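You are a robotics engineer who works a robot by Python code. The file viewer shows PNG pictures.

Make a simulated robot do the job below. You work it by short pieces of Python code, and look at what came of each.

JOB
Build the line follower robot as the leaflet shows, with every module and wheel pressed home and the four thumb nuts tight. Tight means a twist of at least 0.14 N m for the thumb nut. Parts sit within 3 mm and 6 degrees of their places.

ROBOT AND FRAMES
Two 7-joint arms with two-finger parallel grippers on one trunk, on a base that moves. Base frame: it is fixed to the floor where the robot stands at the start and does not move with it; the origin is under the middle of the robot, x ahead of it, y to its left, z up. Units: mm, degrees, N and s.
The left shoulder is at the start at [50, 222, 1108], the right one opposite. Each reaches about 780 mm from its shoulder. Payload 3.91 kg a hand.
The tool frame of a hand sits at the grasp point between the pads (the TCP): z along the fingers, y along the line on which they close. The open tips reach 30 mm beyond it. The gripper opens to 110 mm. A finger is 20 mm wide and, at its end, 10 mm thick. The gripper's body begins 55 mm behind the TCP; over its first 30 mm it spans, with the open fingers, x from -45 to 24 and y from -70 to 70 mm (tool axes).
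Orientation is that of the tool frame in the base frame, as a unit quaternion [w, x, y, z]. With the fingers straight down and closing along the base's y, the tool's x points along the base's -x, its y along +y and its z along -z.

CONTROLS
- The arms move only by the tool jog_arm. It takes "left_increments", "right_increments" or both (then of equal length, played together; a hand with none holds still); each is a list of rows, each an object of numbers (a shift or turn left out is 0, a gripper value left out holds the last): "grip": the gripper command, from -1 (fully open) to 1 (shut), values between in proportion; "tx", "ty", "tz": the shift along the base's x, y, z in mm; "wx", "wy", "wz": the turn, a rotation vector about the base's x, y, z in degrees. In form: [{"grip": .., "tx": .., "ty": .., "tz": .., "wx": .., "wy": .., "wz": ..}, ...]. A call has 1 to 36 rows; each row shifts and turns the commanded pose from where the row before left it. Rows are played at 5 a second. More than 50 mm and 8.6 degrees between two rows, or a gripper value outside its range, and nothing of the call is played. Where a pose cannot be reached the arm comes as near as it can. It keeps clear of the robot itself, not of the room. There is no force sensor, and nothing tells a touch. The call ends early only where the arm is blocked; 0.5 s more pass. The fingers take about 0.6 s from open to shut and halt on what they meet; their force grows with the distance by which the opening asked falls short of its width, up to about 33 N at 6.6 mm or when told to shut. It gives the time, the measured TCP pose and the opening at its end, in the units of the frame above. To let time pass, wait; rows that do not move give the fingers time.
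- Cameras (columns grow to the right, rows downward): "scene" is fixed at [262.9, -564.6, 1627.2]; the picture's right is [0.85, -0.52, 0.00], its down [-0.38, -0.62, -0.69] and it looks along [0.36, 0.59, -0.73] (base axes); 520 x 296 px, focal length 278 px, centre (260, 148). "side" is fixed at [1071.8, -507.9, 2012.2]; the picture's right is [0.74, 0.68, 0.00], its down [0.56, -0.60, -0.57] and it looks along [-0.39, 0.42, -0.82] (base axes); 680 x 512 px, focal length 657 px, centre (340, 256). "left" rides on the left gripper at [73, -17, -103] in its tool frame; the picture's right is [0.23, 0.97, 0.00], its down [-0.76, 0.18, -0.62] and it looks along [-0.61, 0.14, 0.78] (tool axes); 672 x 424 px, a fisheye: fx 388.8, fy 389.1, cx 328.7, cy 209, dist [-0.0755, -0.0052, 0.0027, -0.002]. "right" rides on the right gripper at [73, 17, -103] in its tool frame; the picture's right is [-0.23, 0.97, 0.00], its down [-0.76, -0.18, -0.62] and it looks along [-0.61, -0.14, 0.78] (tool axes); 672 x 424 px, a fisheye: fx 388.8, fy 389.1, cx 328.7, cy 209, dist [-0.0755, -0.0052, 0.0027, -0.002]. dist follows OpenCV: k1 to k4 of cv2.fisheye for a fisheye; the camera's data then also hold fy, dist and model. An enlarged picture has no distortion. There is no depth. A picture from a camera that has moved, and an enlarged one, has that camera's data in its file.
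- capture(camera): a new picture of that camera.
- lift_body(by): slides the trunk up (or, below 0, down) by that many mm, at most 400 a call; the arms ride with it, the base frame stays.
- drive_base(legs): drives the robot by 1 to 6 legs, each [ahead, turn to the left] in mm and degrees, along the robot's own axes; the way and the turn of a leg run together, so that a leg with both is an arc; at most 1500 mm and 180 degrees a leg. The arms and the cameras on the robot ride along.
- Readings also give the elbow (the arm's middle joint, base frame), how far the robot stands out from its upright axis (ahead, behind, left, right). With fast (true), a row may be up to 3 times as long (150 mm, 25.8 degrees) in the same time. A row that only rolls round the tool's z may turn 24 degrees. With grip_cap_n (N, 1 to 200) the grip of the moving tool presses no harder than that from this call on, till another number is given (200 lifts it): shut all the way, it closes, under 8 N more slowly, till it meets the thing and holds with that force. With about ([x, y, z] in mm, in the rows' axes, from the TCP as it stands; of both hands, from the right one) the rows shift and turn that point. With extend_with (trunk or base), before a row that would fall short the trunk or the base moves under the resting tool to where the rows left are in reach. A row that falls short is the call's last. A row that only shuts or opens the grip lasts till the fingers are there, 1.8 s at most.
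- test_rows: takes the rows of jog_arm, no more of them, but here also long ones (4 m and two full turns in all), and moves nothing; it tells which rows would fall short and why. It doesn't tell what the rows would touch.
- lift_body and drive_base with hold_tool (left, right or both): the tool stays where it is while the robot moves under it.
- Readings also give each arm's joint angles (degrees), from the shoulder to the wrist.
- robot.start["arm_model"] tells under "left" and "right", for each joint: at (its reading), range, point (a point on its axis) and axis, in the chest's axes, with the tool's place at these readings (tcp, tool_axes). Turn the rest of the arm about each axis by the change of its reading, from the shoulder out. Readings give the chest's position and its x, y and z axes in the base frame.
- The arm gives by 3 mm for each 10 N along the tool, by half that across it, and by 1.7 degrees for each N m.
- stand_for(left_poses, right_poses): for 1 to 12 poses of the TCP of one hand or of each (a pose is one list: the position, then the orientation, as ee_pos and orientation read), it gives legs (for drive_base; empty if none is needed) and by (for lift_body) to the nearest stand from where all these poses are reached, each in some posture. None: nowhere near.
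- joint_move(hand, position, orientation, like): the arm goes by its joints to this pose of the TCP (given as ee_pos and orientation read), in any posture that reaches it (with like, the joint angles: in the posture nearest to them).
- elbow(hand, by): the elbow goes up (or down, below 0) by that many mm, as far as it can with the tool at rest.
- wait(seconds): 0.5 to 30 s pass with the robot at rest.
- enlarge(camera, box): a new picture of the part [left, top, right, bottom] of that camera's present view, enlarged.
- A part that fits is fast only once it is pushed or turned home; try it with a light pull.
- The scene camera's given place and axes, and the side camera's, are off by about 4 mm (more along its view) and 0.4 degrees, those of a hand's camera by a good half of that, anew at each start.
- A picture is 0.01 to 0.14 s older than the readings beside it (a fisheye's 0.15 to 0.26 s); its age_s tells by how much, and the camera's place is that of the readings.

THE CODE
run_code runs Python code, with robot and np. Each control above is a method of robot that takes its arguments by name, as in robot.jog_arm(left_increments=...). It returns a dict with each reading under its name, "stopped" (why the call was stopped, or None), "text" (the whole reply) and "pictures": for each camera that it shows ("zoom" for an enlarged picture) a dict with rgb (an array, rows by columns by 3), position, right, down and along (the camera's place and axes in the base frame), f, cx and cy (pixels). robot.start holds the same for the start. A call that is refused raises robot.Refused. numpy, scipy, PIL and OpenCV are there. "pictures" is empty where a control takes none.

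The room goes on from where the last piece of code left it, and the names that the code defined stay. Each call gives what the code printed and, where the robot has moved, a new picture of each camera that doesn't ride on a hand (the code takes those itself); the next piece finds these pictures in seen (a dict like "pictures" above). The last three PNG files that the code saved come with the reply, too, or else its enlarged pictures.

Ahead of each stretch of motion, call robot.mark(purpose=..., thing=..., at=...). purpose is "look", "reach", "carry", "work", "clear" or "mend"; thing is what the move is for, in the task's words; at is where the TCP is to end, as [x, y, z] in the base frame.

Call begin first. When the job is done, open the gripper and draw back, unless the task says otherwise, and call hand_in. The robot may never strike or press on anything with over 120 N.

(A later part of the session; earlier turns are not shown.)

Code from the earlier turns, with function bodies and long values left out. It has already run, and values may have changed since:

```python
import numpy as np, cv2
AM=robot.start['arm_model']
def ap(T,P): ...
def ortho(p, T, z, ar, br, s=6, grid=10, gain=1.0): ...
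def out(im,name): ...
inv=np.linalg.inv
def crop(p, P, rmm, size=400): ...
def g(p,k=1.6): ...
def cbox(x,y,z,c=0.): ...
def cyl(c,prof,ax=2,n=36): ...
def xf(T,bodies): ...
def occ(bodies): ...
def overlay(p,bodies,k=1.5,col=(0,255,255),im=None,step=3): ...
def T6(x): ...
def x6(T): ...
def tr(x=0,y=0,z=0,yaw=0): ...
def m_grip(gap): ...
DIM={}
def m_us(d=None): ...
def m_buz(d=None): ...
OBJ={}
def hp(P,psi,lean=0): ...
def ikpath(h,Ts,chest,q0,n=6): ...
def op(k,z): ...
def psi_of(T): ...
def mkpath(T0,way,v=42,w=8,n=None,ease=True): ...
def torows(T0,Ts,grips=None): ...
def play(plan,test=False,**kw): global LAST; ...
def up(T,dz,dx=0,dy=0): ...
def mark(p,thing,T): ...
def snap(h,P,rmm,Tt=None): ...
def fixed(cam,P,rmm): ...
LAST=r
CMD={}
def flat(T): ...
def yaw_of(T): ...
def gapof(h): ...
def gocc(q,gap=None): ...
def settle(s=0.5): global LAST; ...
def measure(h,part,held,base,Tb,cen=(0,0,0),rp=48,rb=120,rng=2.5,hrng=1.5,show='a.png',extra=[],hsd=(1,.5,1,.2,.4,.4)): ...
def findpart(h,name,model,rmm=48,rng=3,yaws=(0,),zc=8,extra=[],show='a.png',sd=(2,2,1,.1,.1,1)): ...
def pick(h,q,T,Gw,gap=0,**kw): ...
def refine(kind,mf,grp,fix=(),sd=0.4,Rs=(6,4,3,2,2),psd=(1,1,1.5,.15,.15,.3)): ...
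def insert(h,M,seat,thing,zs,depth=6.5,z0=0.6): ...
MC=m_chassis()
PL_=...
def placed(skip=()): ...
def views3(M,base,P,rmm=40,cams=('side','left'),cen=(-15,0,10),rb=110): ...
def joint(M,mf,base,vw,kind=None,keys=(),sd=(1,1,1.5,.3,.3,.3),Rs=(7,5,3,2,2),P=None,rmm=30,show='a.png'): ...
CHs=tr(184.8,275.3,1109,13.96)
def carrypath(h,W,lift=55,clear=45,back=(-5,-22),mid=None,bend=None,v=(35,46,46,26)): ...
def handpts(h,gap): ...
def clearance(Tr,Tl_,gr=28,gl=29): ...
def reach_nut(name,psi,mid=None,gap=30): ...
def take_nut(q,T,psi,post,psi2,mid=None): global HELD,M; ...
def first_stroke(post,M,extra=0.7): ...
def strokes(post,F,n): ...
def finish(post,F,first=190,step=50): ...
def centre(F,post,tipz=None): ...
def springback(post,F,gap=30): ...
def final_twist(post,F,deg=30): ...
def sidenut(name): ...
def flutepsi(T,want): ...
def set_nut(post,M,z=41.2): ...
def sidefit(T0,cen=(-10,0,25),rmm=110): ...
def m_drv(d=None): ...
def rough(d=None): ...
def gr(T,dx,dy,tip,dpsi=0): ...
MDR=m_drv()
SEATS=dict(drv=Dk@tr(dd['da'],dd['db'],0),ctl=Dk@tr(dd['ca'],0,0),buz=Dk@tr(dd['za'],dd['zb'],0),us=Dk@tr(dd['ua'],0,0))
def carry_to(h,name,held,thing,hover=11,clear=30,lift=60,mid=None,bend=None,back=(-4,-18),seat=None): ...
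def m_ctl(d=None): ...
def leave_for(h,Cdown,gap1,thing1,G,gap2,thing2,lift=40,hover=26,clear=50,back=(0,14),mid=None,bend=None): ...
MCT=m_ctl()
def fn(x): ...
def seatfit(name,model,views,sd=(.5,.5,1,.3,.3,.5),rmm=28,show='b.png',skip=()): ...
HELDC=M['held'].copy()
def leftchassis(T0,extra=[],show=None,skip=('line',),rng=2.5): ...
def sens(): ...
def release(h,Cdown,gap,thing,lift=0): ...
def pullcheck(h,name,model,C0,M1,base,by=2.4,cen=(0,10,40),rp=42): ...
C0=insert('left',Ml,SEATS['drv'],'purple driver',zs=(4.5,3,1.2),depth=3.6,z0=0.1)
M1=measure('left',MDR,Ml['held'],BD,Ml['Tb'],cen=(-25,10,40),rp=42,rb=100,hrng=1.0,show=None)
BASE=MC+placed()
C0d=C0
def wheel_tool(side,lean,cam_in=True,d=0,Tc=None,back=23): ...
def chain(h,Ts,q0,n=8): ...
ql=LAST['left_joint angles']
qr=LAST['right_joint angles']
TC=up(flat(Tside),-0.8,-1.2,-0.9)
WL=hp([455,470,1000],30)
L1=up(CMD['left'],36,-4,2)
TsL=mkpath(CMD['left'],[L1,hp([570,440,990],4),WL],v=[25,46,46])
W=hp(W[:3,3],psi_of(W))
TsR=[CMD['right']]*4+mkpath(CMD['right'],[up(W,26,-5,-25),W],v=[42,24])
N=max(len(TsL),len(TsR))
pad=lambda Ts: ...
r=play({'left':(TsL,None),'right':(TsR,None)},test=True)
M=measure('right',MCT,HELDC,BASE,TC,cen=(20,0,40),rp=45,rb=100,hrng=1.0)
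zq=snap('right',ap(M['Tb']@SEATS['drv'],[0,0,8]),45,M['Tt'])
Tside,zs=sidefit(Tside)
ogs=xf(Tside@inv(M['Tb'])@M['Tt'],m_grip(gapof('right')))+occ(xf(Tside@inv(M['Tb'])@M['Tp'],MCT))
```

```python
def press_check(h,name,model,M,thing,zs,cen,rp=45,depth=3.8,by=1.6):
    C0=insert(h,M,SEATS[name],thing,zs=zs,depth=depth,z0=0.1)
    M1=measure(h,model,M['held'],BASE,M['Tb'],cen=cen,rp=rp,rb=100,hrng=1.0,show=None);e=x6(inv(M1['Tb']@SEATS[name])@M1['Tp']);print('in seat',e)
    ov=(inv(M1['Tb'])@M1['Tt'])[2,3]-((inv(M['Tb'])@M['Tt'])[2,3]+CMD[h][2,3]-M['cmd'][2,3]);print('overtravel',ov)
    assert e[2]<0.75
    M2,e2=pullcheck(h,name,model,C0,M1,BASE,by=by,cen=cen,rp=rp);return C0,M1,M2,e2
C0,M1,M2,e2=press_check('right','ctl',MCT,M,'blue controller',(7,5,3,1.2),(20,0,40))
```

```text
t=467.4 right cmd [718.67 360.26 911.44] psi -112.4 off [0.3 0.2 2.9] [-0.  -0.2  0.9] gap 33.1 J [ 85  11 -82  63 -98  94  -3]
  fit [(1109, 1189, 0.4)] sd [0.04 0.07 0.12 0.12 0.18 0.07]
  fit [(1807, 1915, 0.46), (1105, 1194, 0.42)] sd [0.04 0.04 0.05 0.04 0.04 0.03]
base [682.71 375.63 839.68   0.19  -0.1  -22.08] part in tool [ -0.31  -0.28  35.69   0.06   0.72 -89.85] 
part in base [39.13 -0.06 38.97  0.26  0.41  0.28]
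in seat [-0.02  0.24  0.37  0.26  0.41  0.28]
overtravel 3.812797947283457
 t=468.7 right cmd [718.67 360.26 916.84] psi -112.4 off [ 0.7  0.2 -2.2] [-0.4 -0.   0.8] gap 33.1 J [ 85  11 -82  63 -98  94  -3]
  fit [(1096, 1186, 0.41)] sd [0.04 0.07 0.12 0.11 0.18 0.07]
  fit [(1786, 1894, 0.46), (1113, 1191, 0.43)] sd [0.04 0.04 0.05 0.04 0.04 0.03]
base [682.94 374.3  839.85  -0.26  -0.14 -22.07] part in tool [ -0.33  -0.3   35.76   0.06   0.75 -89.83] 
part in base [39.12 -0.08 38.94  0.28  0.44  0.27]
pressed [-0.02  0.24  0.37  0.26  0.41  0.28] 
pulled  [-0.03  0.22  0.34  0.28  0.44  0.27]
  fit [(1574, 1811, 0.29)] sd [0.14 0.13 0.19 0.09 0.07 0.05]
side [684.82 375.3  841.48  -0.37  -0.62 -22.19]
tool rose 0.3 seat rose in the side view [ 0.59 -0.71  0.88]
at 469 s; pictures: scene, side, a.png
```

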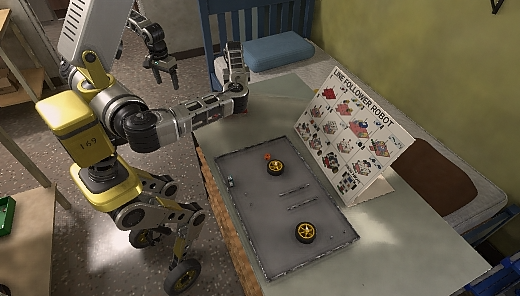

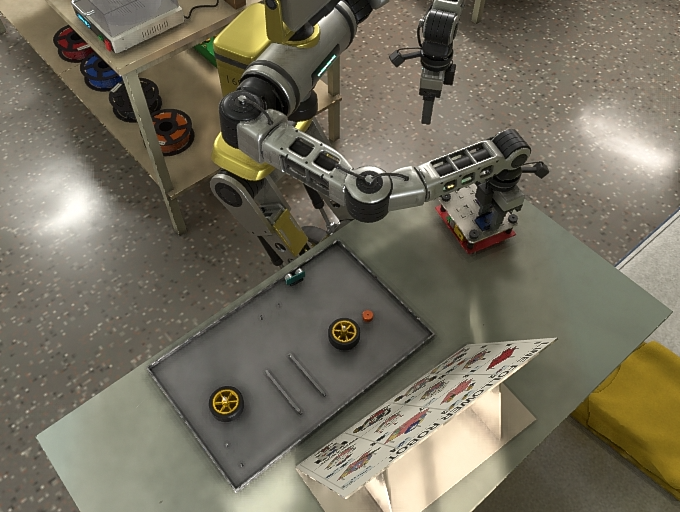

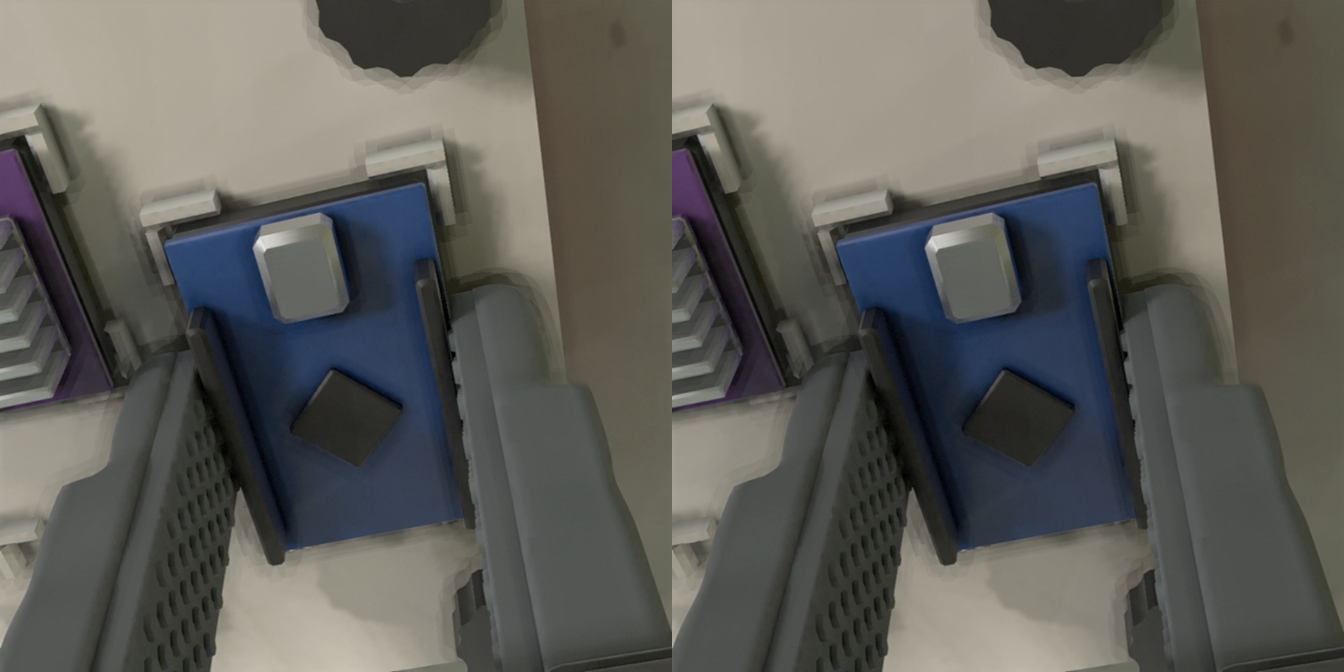

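```python
PL_['ctl']=[SEATS['ctl']@tr(0,0.1,0.2,0.25),MCT];BASE=MC+placed();MBZ=m_buz();print(DIM['buz'])
G=hp(op('buz',5.8+31.3)+[-1.2,-0.8,-0.5],-104)
leave_for('right',up(C0,0.1),37.5,'blue controller',G,32,'orange buzzer',lift=36,clear=46)
q,T=findpart('right','buz',MBZ,rmm=34,rng=4,zc=8,sd=(2,2,1,.1,.1,.01))
Tside,zs=sidefit(Tside);Rc=seatfit('ctl',MCT,[(zs,Tside,[])],sd=(.12,.12,1,.1,.1,.5),rmm=38);Rd=seatfit('drv',MDR,[(zs,Tside,[])],sd=(.12,.12,1,.1,.1,.5),show=None)
```

```text
{'r': 10.93, 'h': 13.58, 'c': 0.91}
 t=470.1 right cmd [718.67 360.26 915.34] psi -112.4 off [ 0.1  2.  -1.1] [-0.4 -0.3  0.4] gap 37.2 J [ 85  11 -82  63 -98  94  -2]
every row is in reach
 t=473.3 right cmd [662.55  27.85 886.45] psi -104.0 off [ 0.   1.4 -1.6] [-0.3  0.   0.4] gap 32.3 J [ 74  72 -78 107 -96  89 -28]
  fit [(326, 334, 0.54)] sd [0.06 0.11 0.25 0.09 0.09 0.01]
buz [661.94  28.27 822.5   -0.02   0.01   0.19] was [663.75  28.65 823.85   0.     0.     0.19]
  fit [(2706, 2839, 0.32)] sd [0.13 0.12 0.19 0.07 0.04 0.04]
side [682.76 377.1  840.67   0.08  -0.46 -22.  ]
ctl in seat [-0.04  0.05 -0.04  0.01 -0.02  0.38] sd [0.09 0.1  0.18]
drv in seat [-0.07 -0.02  0.21  0.    0.    0.  ] sd [0.1  0.1  0.17]
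at 474 s; pictures: scene, side, a.png, b.png
```

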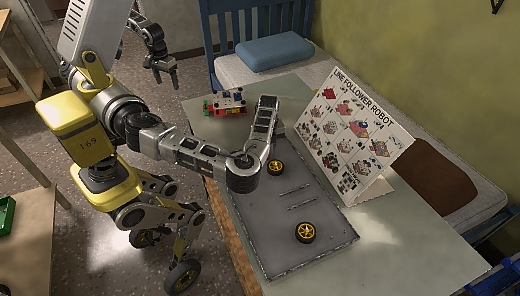

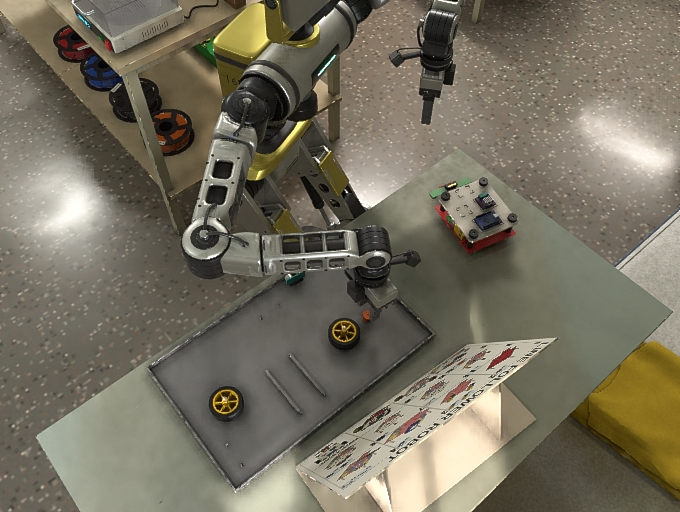

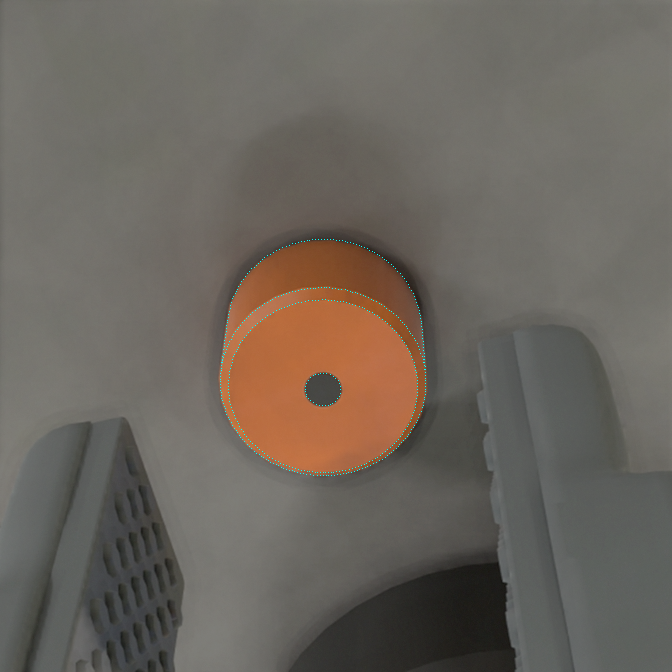

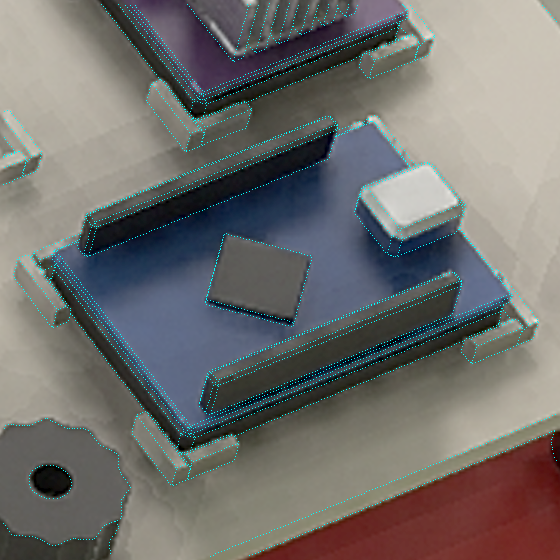

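```python
TC=up(flat(Tside),-0.8,-1.4,-1.2)
T=tr(*T[:3,3],-104+90);Gw=gr(T,0,0,6.0,dpsi=-90);HELD=pick('right',q,T,Gw);assert 19<gapof('right')<23
carry_to('right','buz',HELD,'orange buzzer',hover=10,clear=24,lift=58)
M=measure('right',MBZ,HELD,BASE,TC,cen=(-9,-10,40),rp=38,rb=100,hrng=1.5,hsd=(1,.5,1,.2,.4,.01));print('in seat',x6(inv(M['Tb']@SEATS['buz'])@M['Tp']))
M['part']=MBZ;vw=views3(M,BASE,[-9,-30,52],cams=('side',));joint(M,lambda d:MBZ,BASE,vw,sd=(1,1,1.5,.3,.3,.01),P=[-9,-30,50],rmm=26,show='b.png');print(x6(inv(M['Tb']@SEATS['buz'])@M['Tp']))
```

```text
t=475.2 right cmd [661.99  26.79 861.64] psi -104.1 off [ 2.   0.4 -1.5] [-0.2  0.1  0.3] gap 20.4 J [ 71  72 -79 106 -98  86 -28]
heights over the chassis [79. 78. 75. 69. 56. 49.]
every row is in reach
 t=478.5 right cmd [662.03 351.03 925.77] psi -112.0 off [-0.7  2.  -0.9] [-0.1 -0.1  0.6] gap 20.4 J [ 85  17 -82  82 -96  96  10]
  fit [(215, 219, 0.48)] sd [0.09 0.17 0.29 0.17 0.3  0.01]
  fit [(2741, 2892, 0.45), (1206, 1355, 0.36)] sd [0.03 0.04 0.05 0.05 0.04 0.02]
base [681.93 375.93 840.94   0.08  -0.   -21.85] part in tool [ -0.19  -0.34  37.84   0.13   0.12 -90.  ] 
part in base [ -9.42 -29.69  47.51  -0.17   0.09   0.35]
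in seat [-0.57  0.62  8.91 -0.17  0.09  0.35]
  fit [(352, 365, 0.53), (102, 107, 0.51)] sd [0.06 0.07 0.08 0.2  0.23 0.01]
change [ 0.09  0.3   0.47  0.14  0.04 -0.  ] part in base [ -9.33 -29.38  47.98  -0.04   0.13   0.35] in tool [ 0.11 -0.25 37.37]
[-0.48  0.92  9.38 -0.04  0.13  0.35]
at 479 s; pictures: scene, side, a.png, b.png
```

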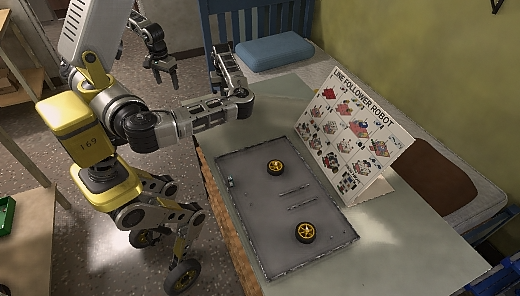

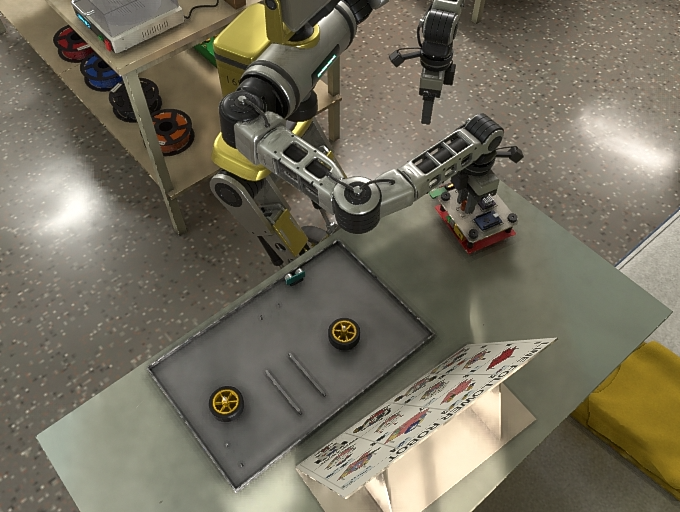

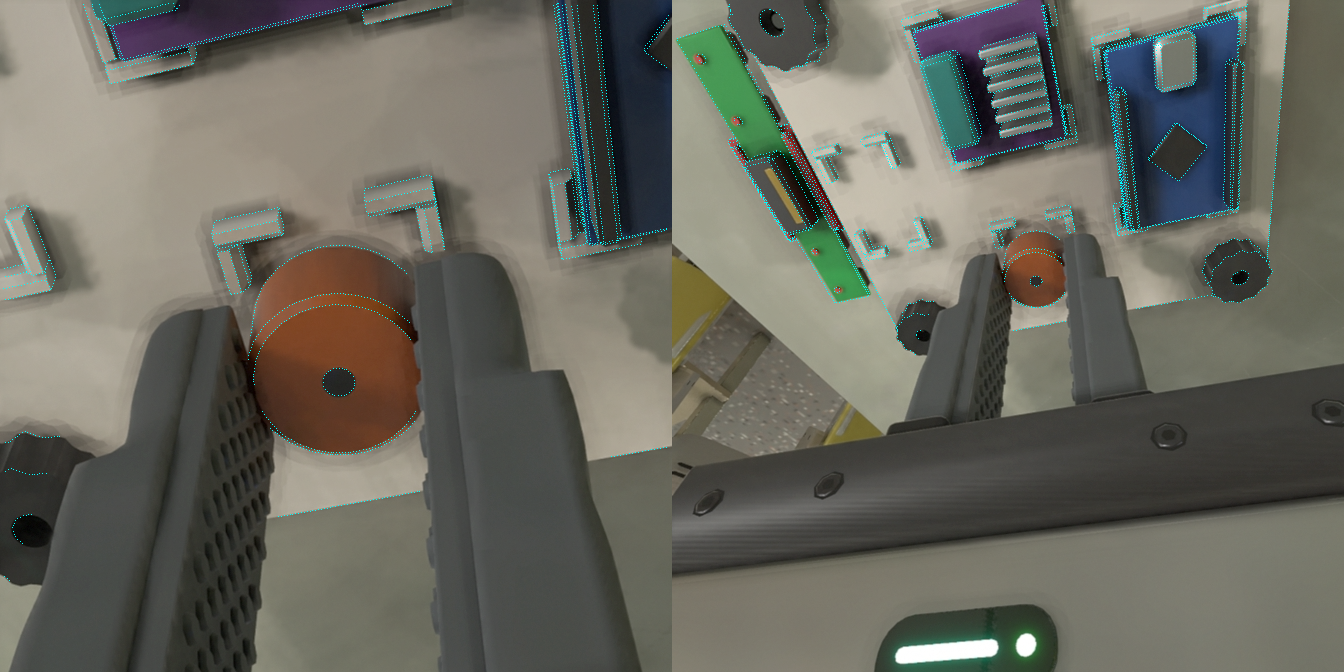

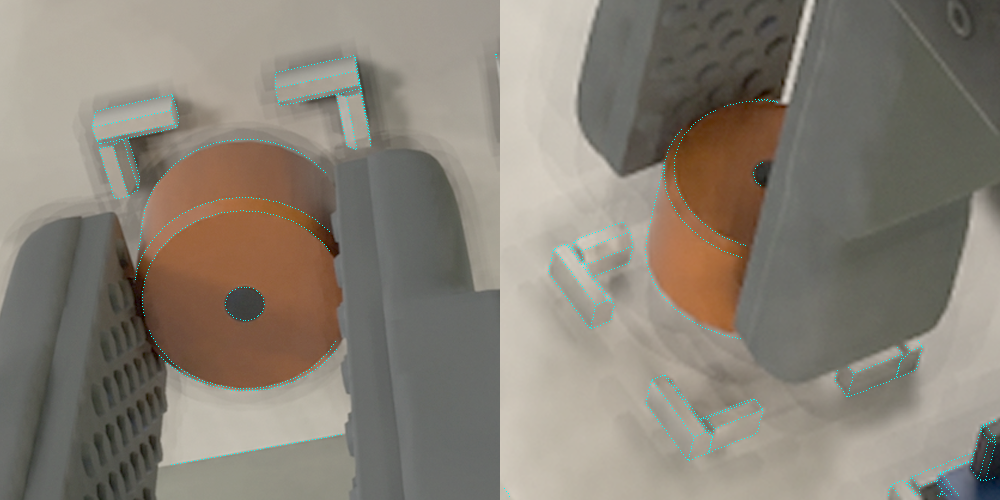

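```python
def press_check(h,name,model,M,thing,zs,cen,rp=45,depth=3.8,by=1.6,hsd=(1,.5,1,.2,.4,.4)):
    C0=insert(h,M,SEATS[name],thing,zs=zs,depth=depth,z0=0.1)
    M1=measure(h,model,M['held'],BASE,M['Tb'],cen=cen,rp=rp,rb=100,hrng=0,show=None);e=x6(inv(M1['Tb']@SEATS[name])@M1['Tp']);print('in seat',e)
    ov=(inv(M1['Tb'])@M1['Tt'])[2,3]-((inv(M['Tb'])@M['Tt'])[2,3]+CMD[h][2,3]-M['cmd'][2,3]);print('overtravel',ov)
    assert e[2]<0.75
    za=snap(h,M1['Tp'][:3,3],rp,M1['Tt']);play({h:([up(C0,-0.5),up(C0,by*.5),up(C0,by)],None)});settle();zb=snap(h,M1['Tp'][:3,3],rp,M1['Tt'])
    M2=measure(h,model,M1['held'],BASE,up(M1['Tb'],1),cen=cen,rp=rp,rb=100,hrng=0,show=None);e2=x6(inv(M2['Tb']@SEATS[name])@M2['Tp']);print('pulled ',e2)
    Ts_,zs=sidefit(up(Tside,0.5));out(np.hstack([g(za,1.4),g(zb,1.4)]),'a.png')
    print('seat rose in the side view',np.round(ap(Ts_@SEATS[name],[0,0,0])-ap(Tside@SEATS[name],[0,0,0]),2));return C0,M1,M2,e2
C0,M1,M2,e2=press_check('right','buz',MBZ,M,'orange buzzer',(7,5,3,1.2),(-9,-10,40),rp=38,by=1.4)
```

```text
t=480.5 right cmd [662.14 350.   912.69] psi -112.4 off [0.4 1.4 3.5] [-0.2 -0.1  0.4] gap 20.4 J [ 84  17 -82  82 -96  95  10]
  fit [(2809, 2992, 0.46), (1248, 1412, 0.39)] sd [0.02 0.04 0.05 0.04 0.03 0.02]
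base [682.19 376.52 839.72   0.16  -0.02 -21.83] part in tool [  0.11  -0.25  37.37   0.05   0.25 -90.  ] 
part in base [ -8.8  -30.31  39.11  -0.01   0.06  -0.13]
in seat [ 0.05 -0.01  0.51 -0.01  0.06 -0.13]
overtravel 4.2140975308522
 t=481.7 right cmd [662.14 350.   917.89] psi -112.4 off [ 0.4  1.4 -1.7] [-0.1 -0.1  0.3] gap 20.4 J [ 84  17 -82  82 -96  96  10]
  fit [(2826, 2991, 0.48), (1269, 1420, 0.41)] sd [0.02 0.04 0.05 0.04 0.03 0.02]
base [682.21 376.56 839.79   0.19  -0.02 -21.85] part in tool [  0.11  -0.25  37.37   0.05   0.25 -90.  ] 
part in base [ -8.81 -30.31  39.11  -0.08   0.06  -0.18]
pulled  [ 0.04 -0.01  0.51 -0.08  0.06 -0.18]
  fit [(2052, 2245, 0.35)] sd [0.13 0.13 0.19 0.08 0.05 0.05]
side [683.34 376.58 841.16   0.03  -0.52 -21.93]
seat rose in the side view [ 0.58 -0.51  0.49]
at 482 s; pictures: scene, side, a.png
```

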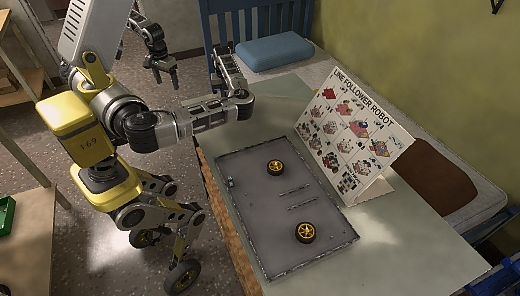

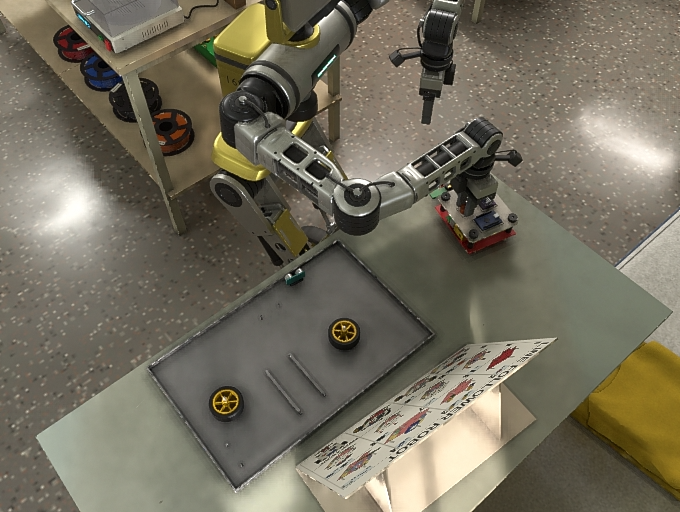

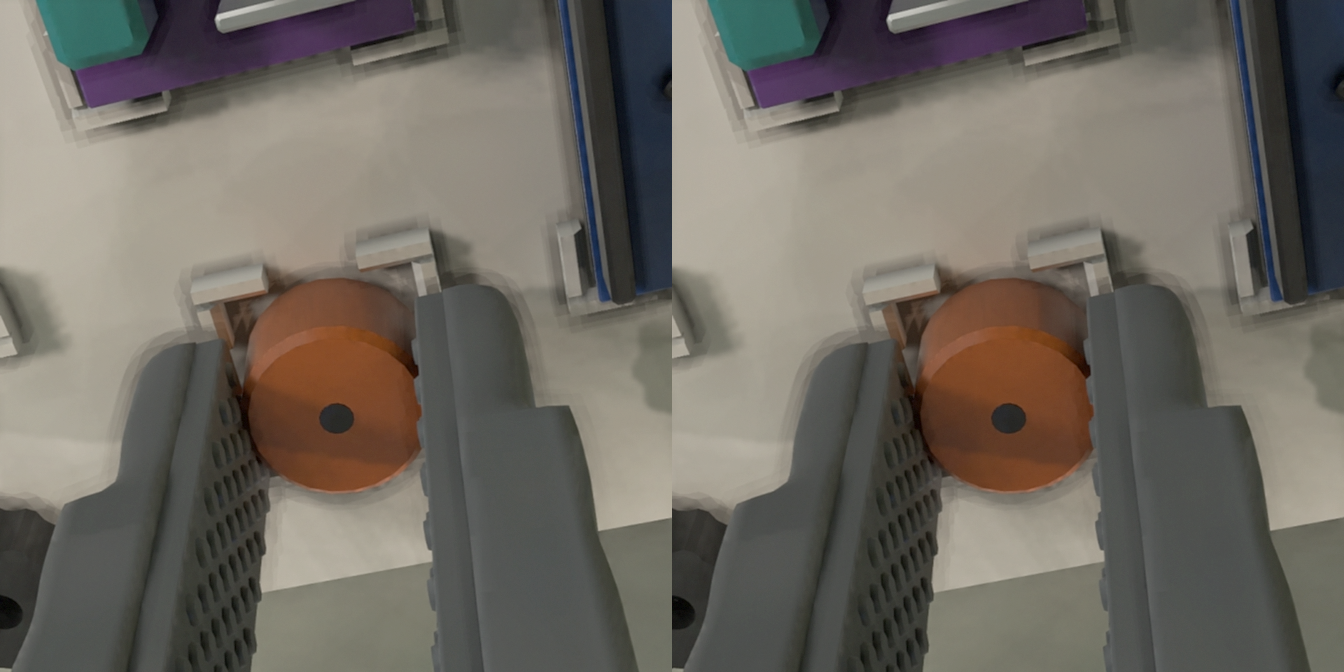

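```python
PL_['buz']=[SEATS['buz']@tr(0,0,0.4),MBZ];BASE=MC+placed();C0b=C0;Mb=M2
zu=fixed('side',op('us',12),58);zue=fixed('scene',op('us',12),120);print(DIM['us'])
ims=[crop(zu,op('us',12),36,700),crop(zue,op('us',12),36,700)]
out(np.hstack([g(i,1.8) for i in ims]),'a.png')
out(np.hstack([overlay(i,xf(OBJ['us'],m_us()),k=1.8) for i in ims]),'b.png')
out(ortho(zu,OBJ['us'],9.6,(-45,30),(-45,45),s=8,grid=5,gain=1.5),'c.png')
for ln in(0,):
  for dz in(0,30,70):
    G=hp(ap(OBJ['us'],[-2,0,12+31.3+dz]),yaw_of(OBJ['us'])-90);print(dz,np.round(chain('right',[CMD['right'],hp([570,150,970],-110),G],LAST['right_joint angles'])[0]),chain('right',[CMD['right'],hp([570,150,970],-110),G],LAST['right_joint angles'])[1])
G=hp(ap(OBJ['us'],[-2,0,12+31.3]),yaw_of(OBJ['us'])-90)
Ts=carrypath('right',up(G,34),lift=36,clear=56,back=(10,14),v=(28,46,46,28));print(robot.test_rows(right_increments=torows(CMD['right'],Ts+[up(G,15),G]))['text'])
```

```text
{'fa': 8.86, 'fb': 15.99, 'fh': 3.35, 'bx': 4.64, 'bt': 1.57, 'bl': 21.91, 'bz0': 7.02, 'bz1': 26.76, 'cy': 12.98, 'cz': 17.81, 'cr': 8.02, 'cx': -7.91}
0 [  77.  103.  -93.  143. -100.   78.  -20.] 3.4202200783180783
30 [ 88. 104. -94. 143. -94.  86. -21.] 5.9902509955967815
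70 [ 97. 104. -91. 143. -85.  95. -21.] 7.34961809479323
right hand would fall short: row 14 (row 14: joint 4 at its end (1 is at the shoulder); short by 12.0 mm and 0.0 degrees; another posture of the arm reaches the last pose; with extend_with the robot looks for a place from which the rows are in reach)
at 482 s; pictures: scene, side, a.png, b.png, c.png
```

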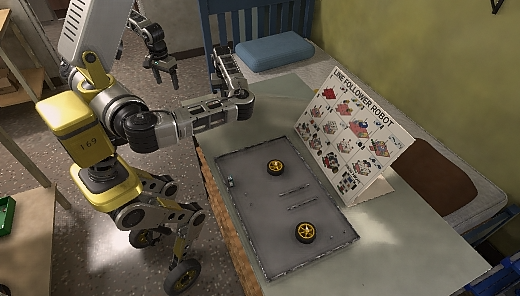

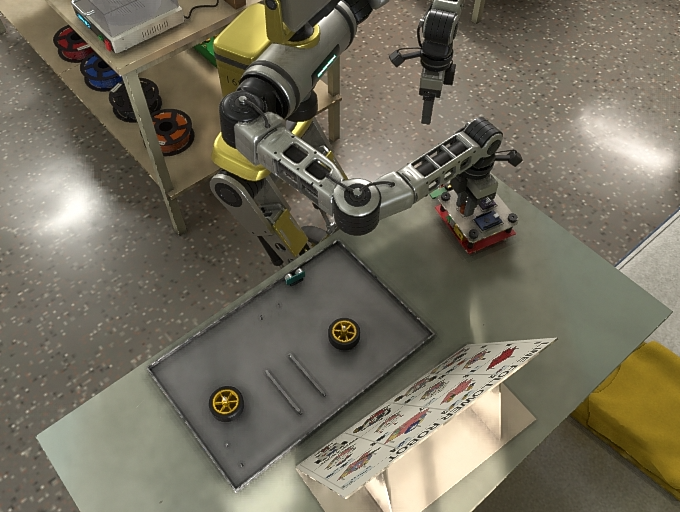

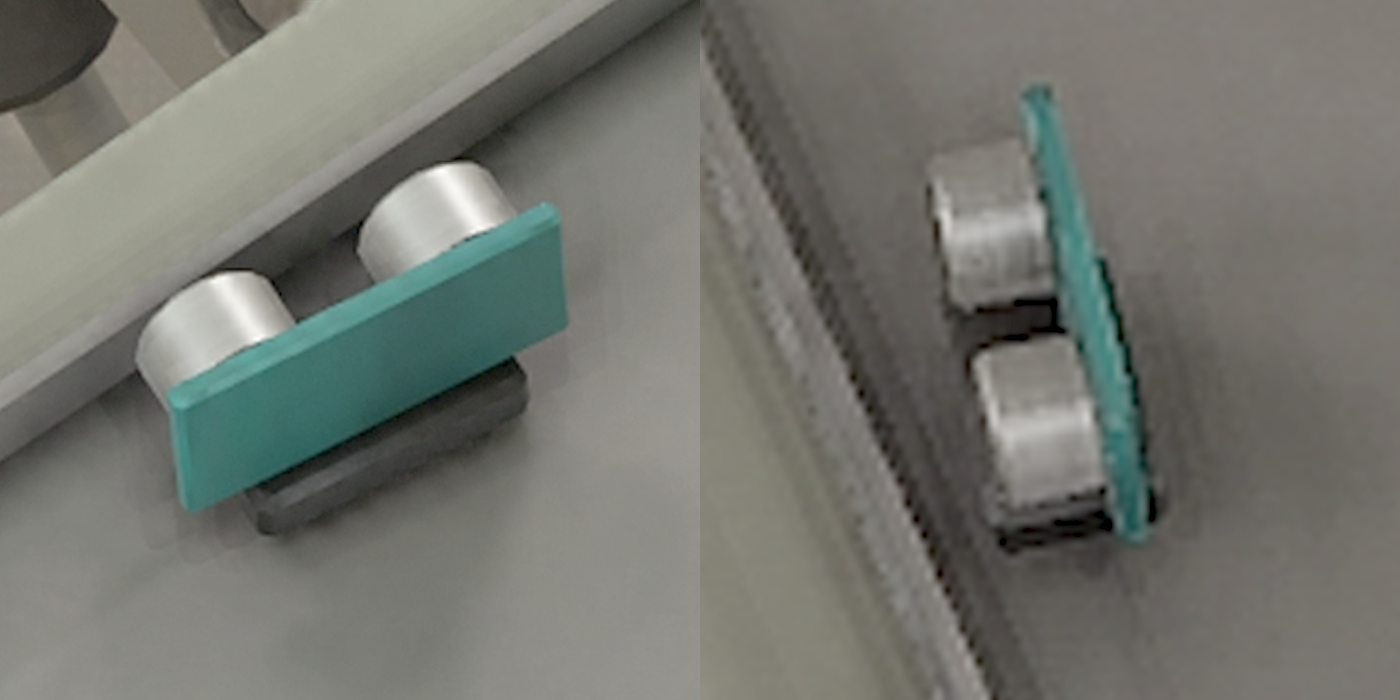

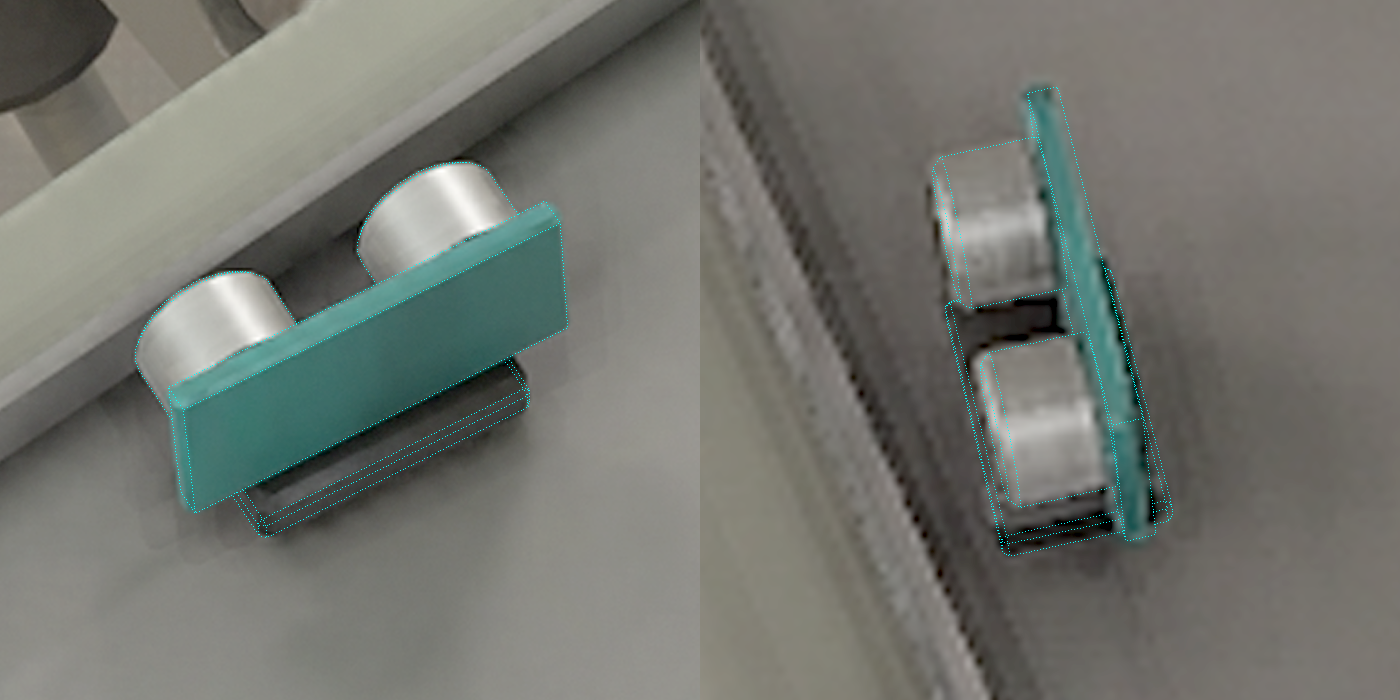

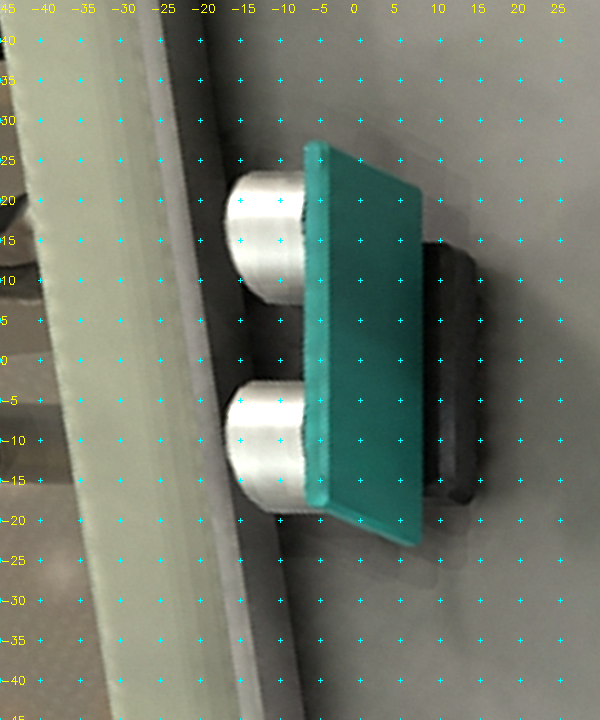

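```python
DIM['us'].update(fa=9,fb=16,fh=5,fc=1.3,bz0=7.5,bz1=27.3,cz=18.3,bc=0.6,bt=1.5,bl=22)
def m_us(d=None):
    d={**DIM['us'],**(d or {})}
    return [cbox((-d['fa'],d['fa']),(-d['fb'],d['fb']),(0,d['fh']),d['fc']),cbox((d['bx']-d['bt'],d['bx']+d['bt']),(-d['bl'],d['bl']),(d['bz0'],d['bz1']),d['bc'])]+[cyl([0,s*d['cy'],d['cz']],[(d['cr']-.7,d['cx']),(d['cr'],d['cx']+.7),(d['cr'],d['bx']-d['bt'])],ax=0,n=32) for s in(1,-1)]
OBJ['us'][2,3]=823.4;zu2=crop(zu,op('us',12),36,500);zue2=crop(zue,op('us',12),36,300)
Tru,V=refine('us',m_us,[([zu2],OBJ['us'],[]),([zue2],OBJ['us'],[])],fix=('fa','fb','fc','bc'),psd=(1,1,.1,.1,.1,.5),sd=0.6,Rs=(8,6,4,3,2));print([x6(t) for t in Tru]);MUS=m_us();OBJ['us']=flat(Tru[0])
out(np.hstack([cv2.resize(overlay(*v,k=1.8),(600,600)) for v in V]),'b.png')
def gus(T):
    H=hp([0,0,0],yaw_of(T),-12);H[:3,3]=ap(T,[1,0,11.5])-31.3*H[:3,2]+0.25*H[:3,1];return H
G=gus(up(OBJ['us'],-0.6,-1.2,-0.8));print(G[:3,2])
Ts=carrypath('right',up(G,34),lift=36,clear=56,back=(10,14),v=(28,46,46,28));print(len(Ts),robot.test_rows(right_increments=torows(CMD['right'],Ts+[up(G,15),G,up(G,40),up(G,80,10,10)]))['text'])
print([int(clearance(t,CMD['left'],54,80)) for t in Ts]);W=TC@SEATS['us']@inv(inv(G)@OBJ['us']);print(clearance(W,CMD['left'],54,80),clearance(up(W,40),CMD['left'],54,80))
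```

```text
{'fa': 9, 'fb': 16, 'fh': 6.82, 'bx': 4.36, 'bt': 1.58, 'bl': 22.41, 'bz0': 6.76, 'bz1': 27.88, 'cy': 12.97, 'cz': 18.37, 'cr': 8.01, 'cx': -7.85, 'fc': 1.3, 'bc': 0.6}
[array([489.04,  -7.79, 823.4 ,   0.01,  -0.03, -16.4 ]), array([488.26,  -7.49, 823.4 ,  -0.01,  -0.  , -16.52])]
[-0.2   0.06 -0.98]
17 every row is in reach
[98, 98, 99, 110, 115, 117, 138, 160, 181, 203, 236, 270, 297, 318, 330, 337, 339]
43.70025418007551 37.44434375790976
at 482 s; pictures: scene, side, b.png
```

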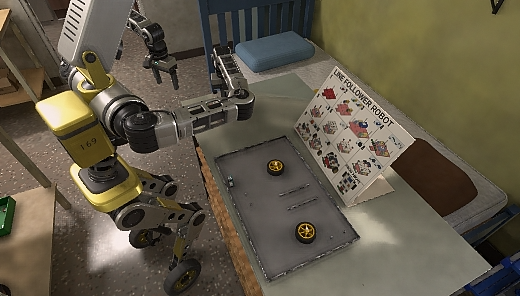

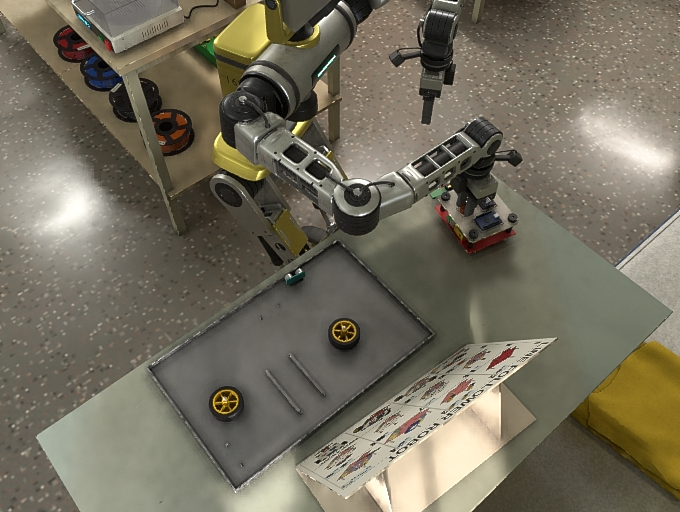

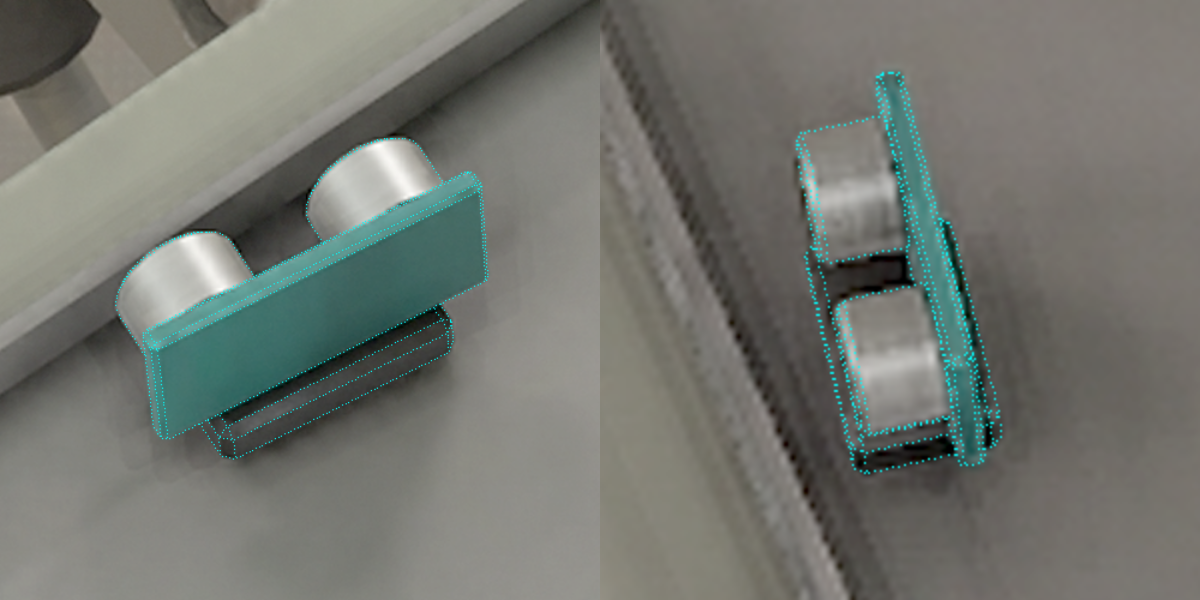

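```python
leave_for('right',up(C0b,0.3),29,'orange buzzer',G,55,'ultrasonic sensor',lift=36,hover=32,clear=56,back=(10,14))
q,T=findpart('right','us',MUS,rmm=42,rng=4,zc=14)
Tside,zs=sidefit(Tside)
for nm,m in(('buz',MBZ),('ctl',MCT),('drv',MDR)): seatfit(nm,m,[(zs,Tside,[])],sd=(.12,.12,1,.1,.1,.3),show='b.png' if nm=='buz' else None)
```

```text
t=483.1 right cmd [662.14 350.   916.79] psi -112.4 off [-0.6  0.2 -0.4] [-0.1 -0.1  0.3] gap 29.5 J [ 84  17 -82  82 -96  95  10]
every row is in reach
 t=486.9 right cmd [495.11 -10.47 896.91] psi -16.4 off [-1.7  0.4 -1.4] [ 0.3 -0.1  0.4] gap 55.3 J [  67  100  -75  135  -82   86 -116]
  fit [(698, 786, 0.76)] sd [0.06 0.05 0.26 0.1  0.08 0.09]
us [486.61  -7.74 823.18   0.03   0.1  -16.64] was [489.04  -7.79 823.4    0.     0.   -16.4 ]
  fit [(2785, 2890, 0.32)] sd [0.13 0.12 0.19 0.07 0.04 0.04]
side [683.13 376.95 840.68   0.07  -0.46 -21.91]
buz in seat [ 0.    0.    0.47 -0.    0.    0.  ] sd [0.11 0.1  0.22]
ctl in seat [-0.04  0.06 -0.06  0.01 -0.02  0.32] sd [0.09 0.1  0.18]
drv in seat [-0.07 -0.02  0.19  0.01 -0.    0.1 ] sd [0.1  0.1  0.17]
at 487 s; pictures: scene, side, a.png, b.png
```

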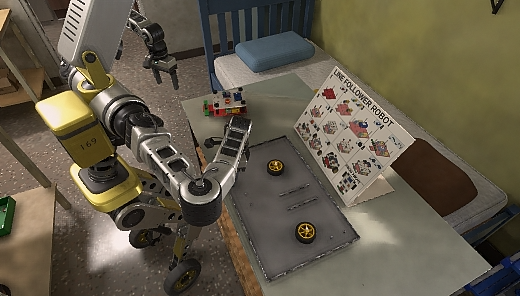

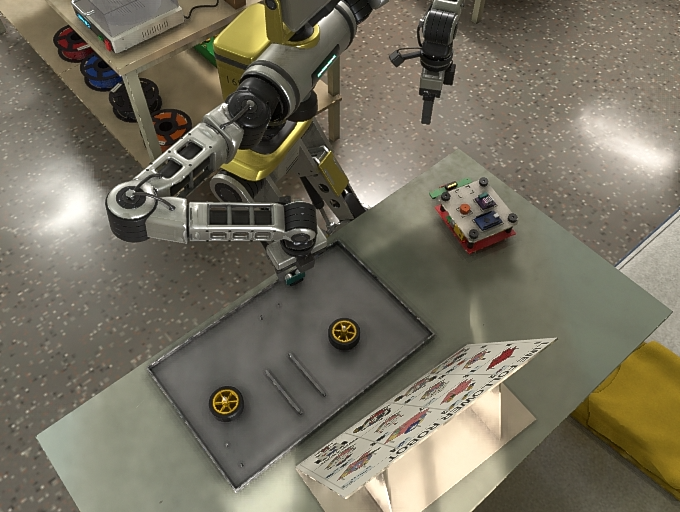

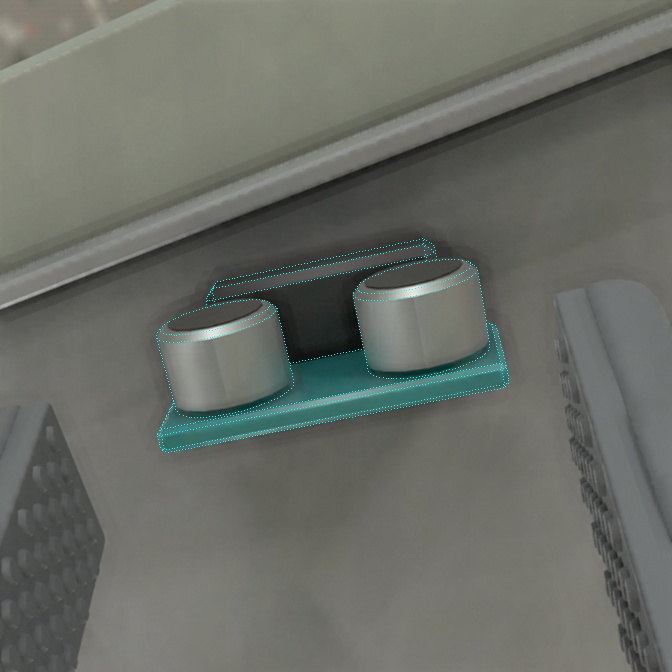

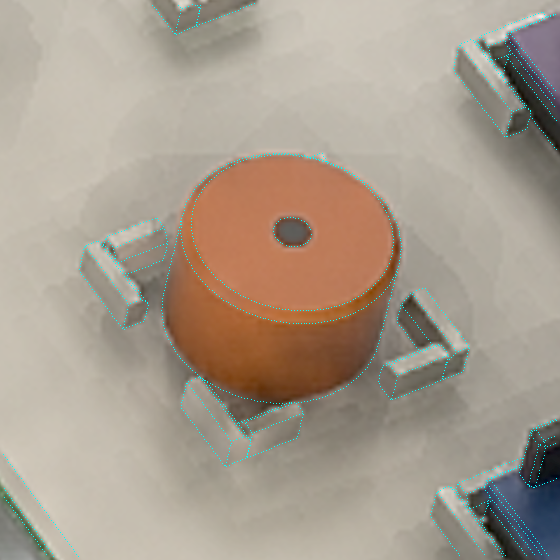

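```python
Tru,V=refine('us',m_us,[([zu2],Tru[0],[]),([zue2],Tru[1],[]),([q],T,gocc(q))],fix=('fa','fb','fc','bc'),psd=(.3,.3,.4,.1,.1,.3),sd=0.4,Rs=(6,4,3,2,2));T=Tru[2];MUS=m_us();print(x6(T))
TC=up(flat(Tside),-0.6,-0.8,-1.2)
Gw=gus(flat(T));HELD=pick('right',q,T,Gw);assert 41<gapof('right')<46
carry_to('right','us',HELD,'ultrasonic sensor',hover=10,clear=26,lift=62,mid=(580,180),back=(-4,-18))
M=measure('right',MUS,HELD,BASE,TC,cen=(-50,0,35),rp=42,rb=100,hrng=1.5,hsd=(1,.5,1,.3,1,1));print('in seat',x6(inv(M['Tb']@SEATS['us'])@M['Tp']))
M['part']=MUS;vw=views3(M,BASE,[-57,0,58],cams=('side',));joint(M,lambda d:MUS,BASE,vw,sd=(1,1,1.5,.3,.5,.5),P=[-57,0,56],rmm=36,show='b.png');print(x6(inv(M['Tb']@SEATS['us'])@M['Tp']))
```

```text
{'fa': 9, 'fb': 16, 'fh': 6.93, 'bx': 4.44, 'bt': 1.49, 'bl': 22.42, 'bz0': 6.81, 'bz1': 27.96, 'cy': 12.95, 'cz': 18.57, 'cr': 7.99, 'cx': -7.73, 'fc': 1.3, 'bc': 0.6}
[486.58  -7.72 822.97   0.04   0.1  -16.51]
 t=489.4 right cmd [495.52 -10.1  865.55] psi -16.8 off [1.3 0.6 0.6] [ 0.2 -0.2  0.4] gap 43.8 J [  63   99  -79  134  -87   81 -116]
heights over the chassis [80. 79. 76. 70. 56. 49.]
every row is in reach
 t=493.3 right cmd [636.44 394.16 930.79] psi -21.9 off [0.9 1.3 0.4] [ 0.2 -0.4  0.6] gap 43.8 J [ 84  11 -78  74 -87  96 -81]
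  fit [(596, 765, 0.34)] sd [0.06 0.08 0.25 0.21 0.12 0.1 ]
  fit [(1444, 1548, 0.54), (1826, 2031, 0.32)] sd [0.02 0.05 0.08 0.06 0.03 0.02]
base [682.5  377.17 839.72   0.33   0.29 -21.72] part in tool [ -0.39  -0.17  43.3   -0.07 -11.99  -0.03] 
part in base [-58.99   0.89  48.43   0.19  -0.52   0.38]
in seat [-2.03  1.19  9.83  0.19 -0.52  0.38]
  fit [(994, 1266, 0.37), (401, 411, 0.35)] sd [0.03 0.05 0.04 0.15 0.07 0.07]
change [ 0.12 -0.05 -0.7   0.07  0.25  0.03] part in base [-58.86   0.85  47.73   0.25  -0.26   0.41] in tool [-0.65 -0.22 43.96]
[-1.91  1.15  9.13  0.25 -0.26  0.41]
at 494 s; pictures: scene, side, a.png, b.png
```

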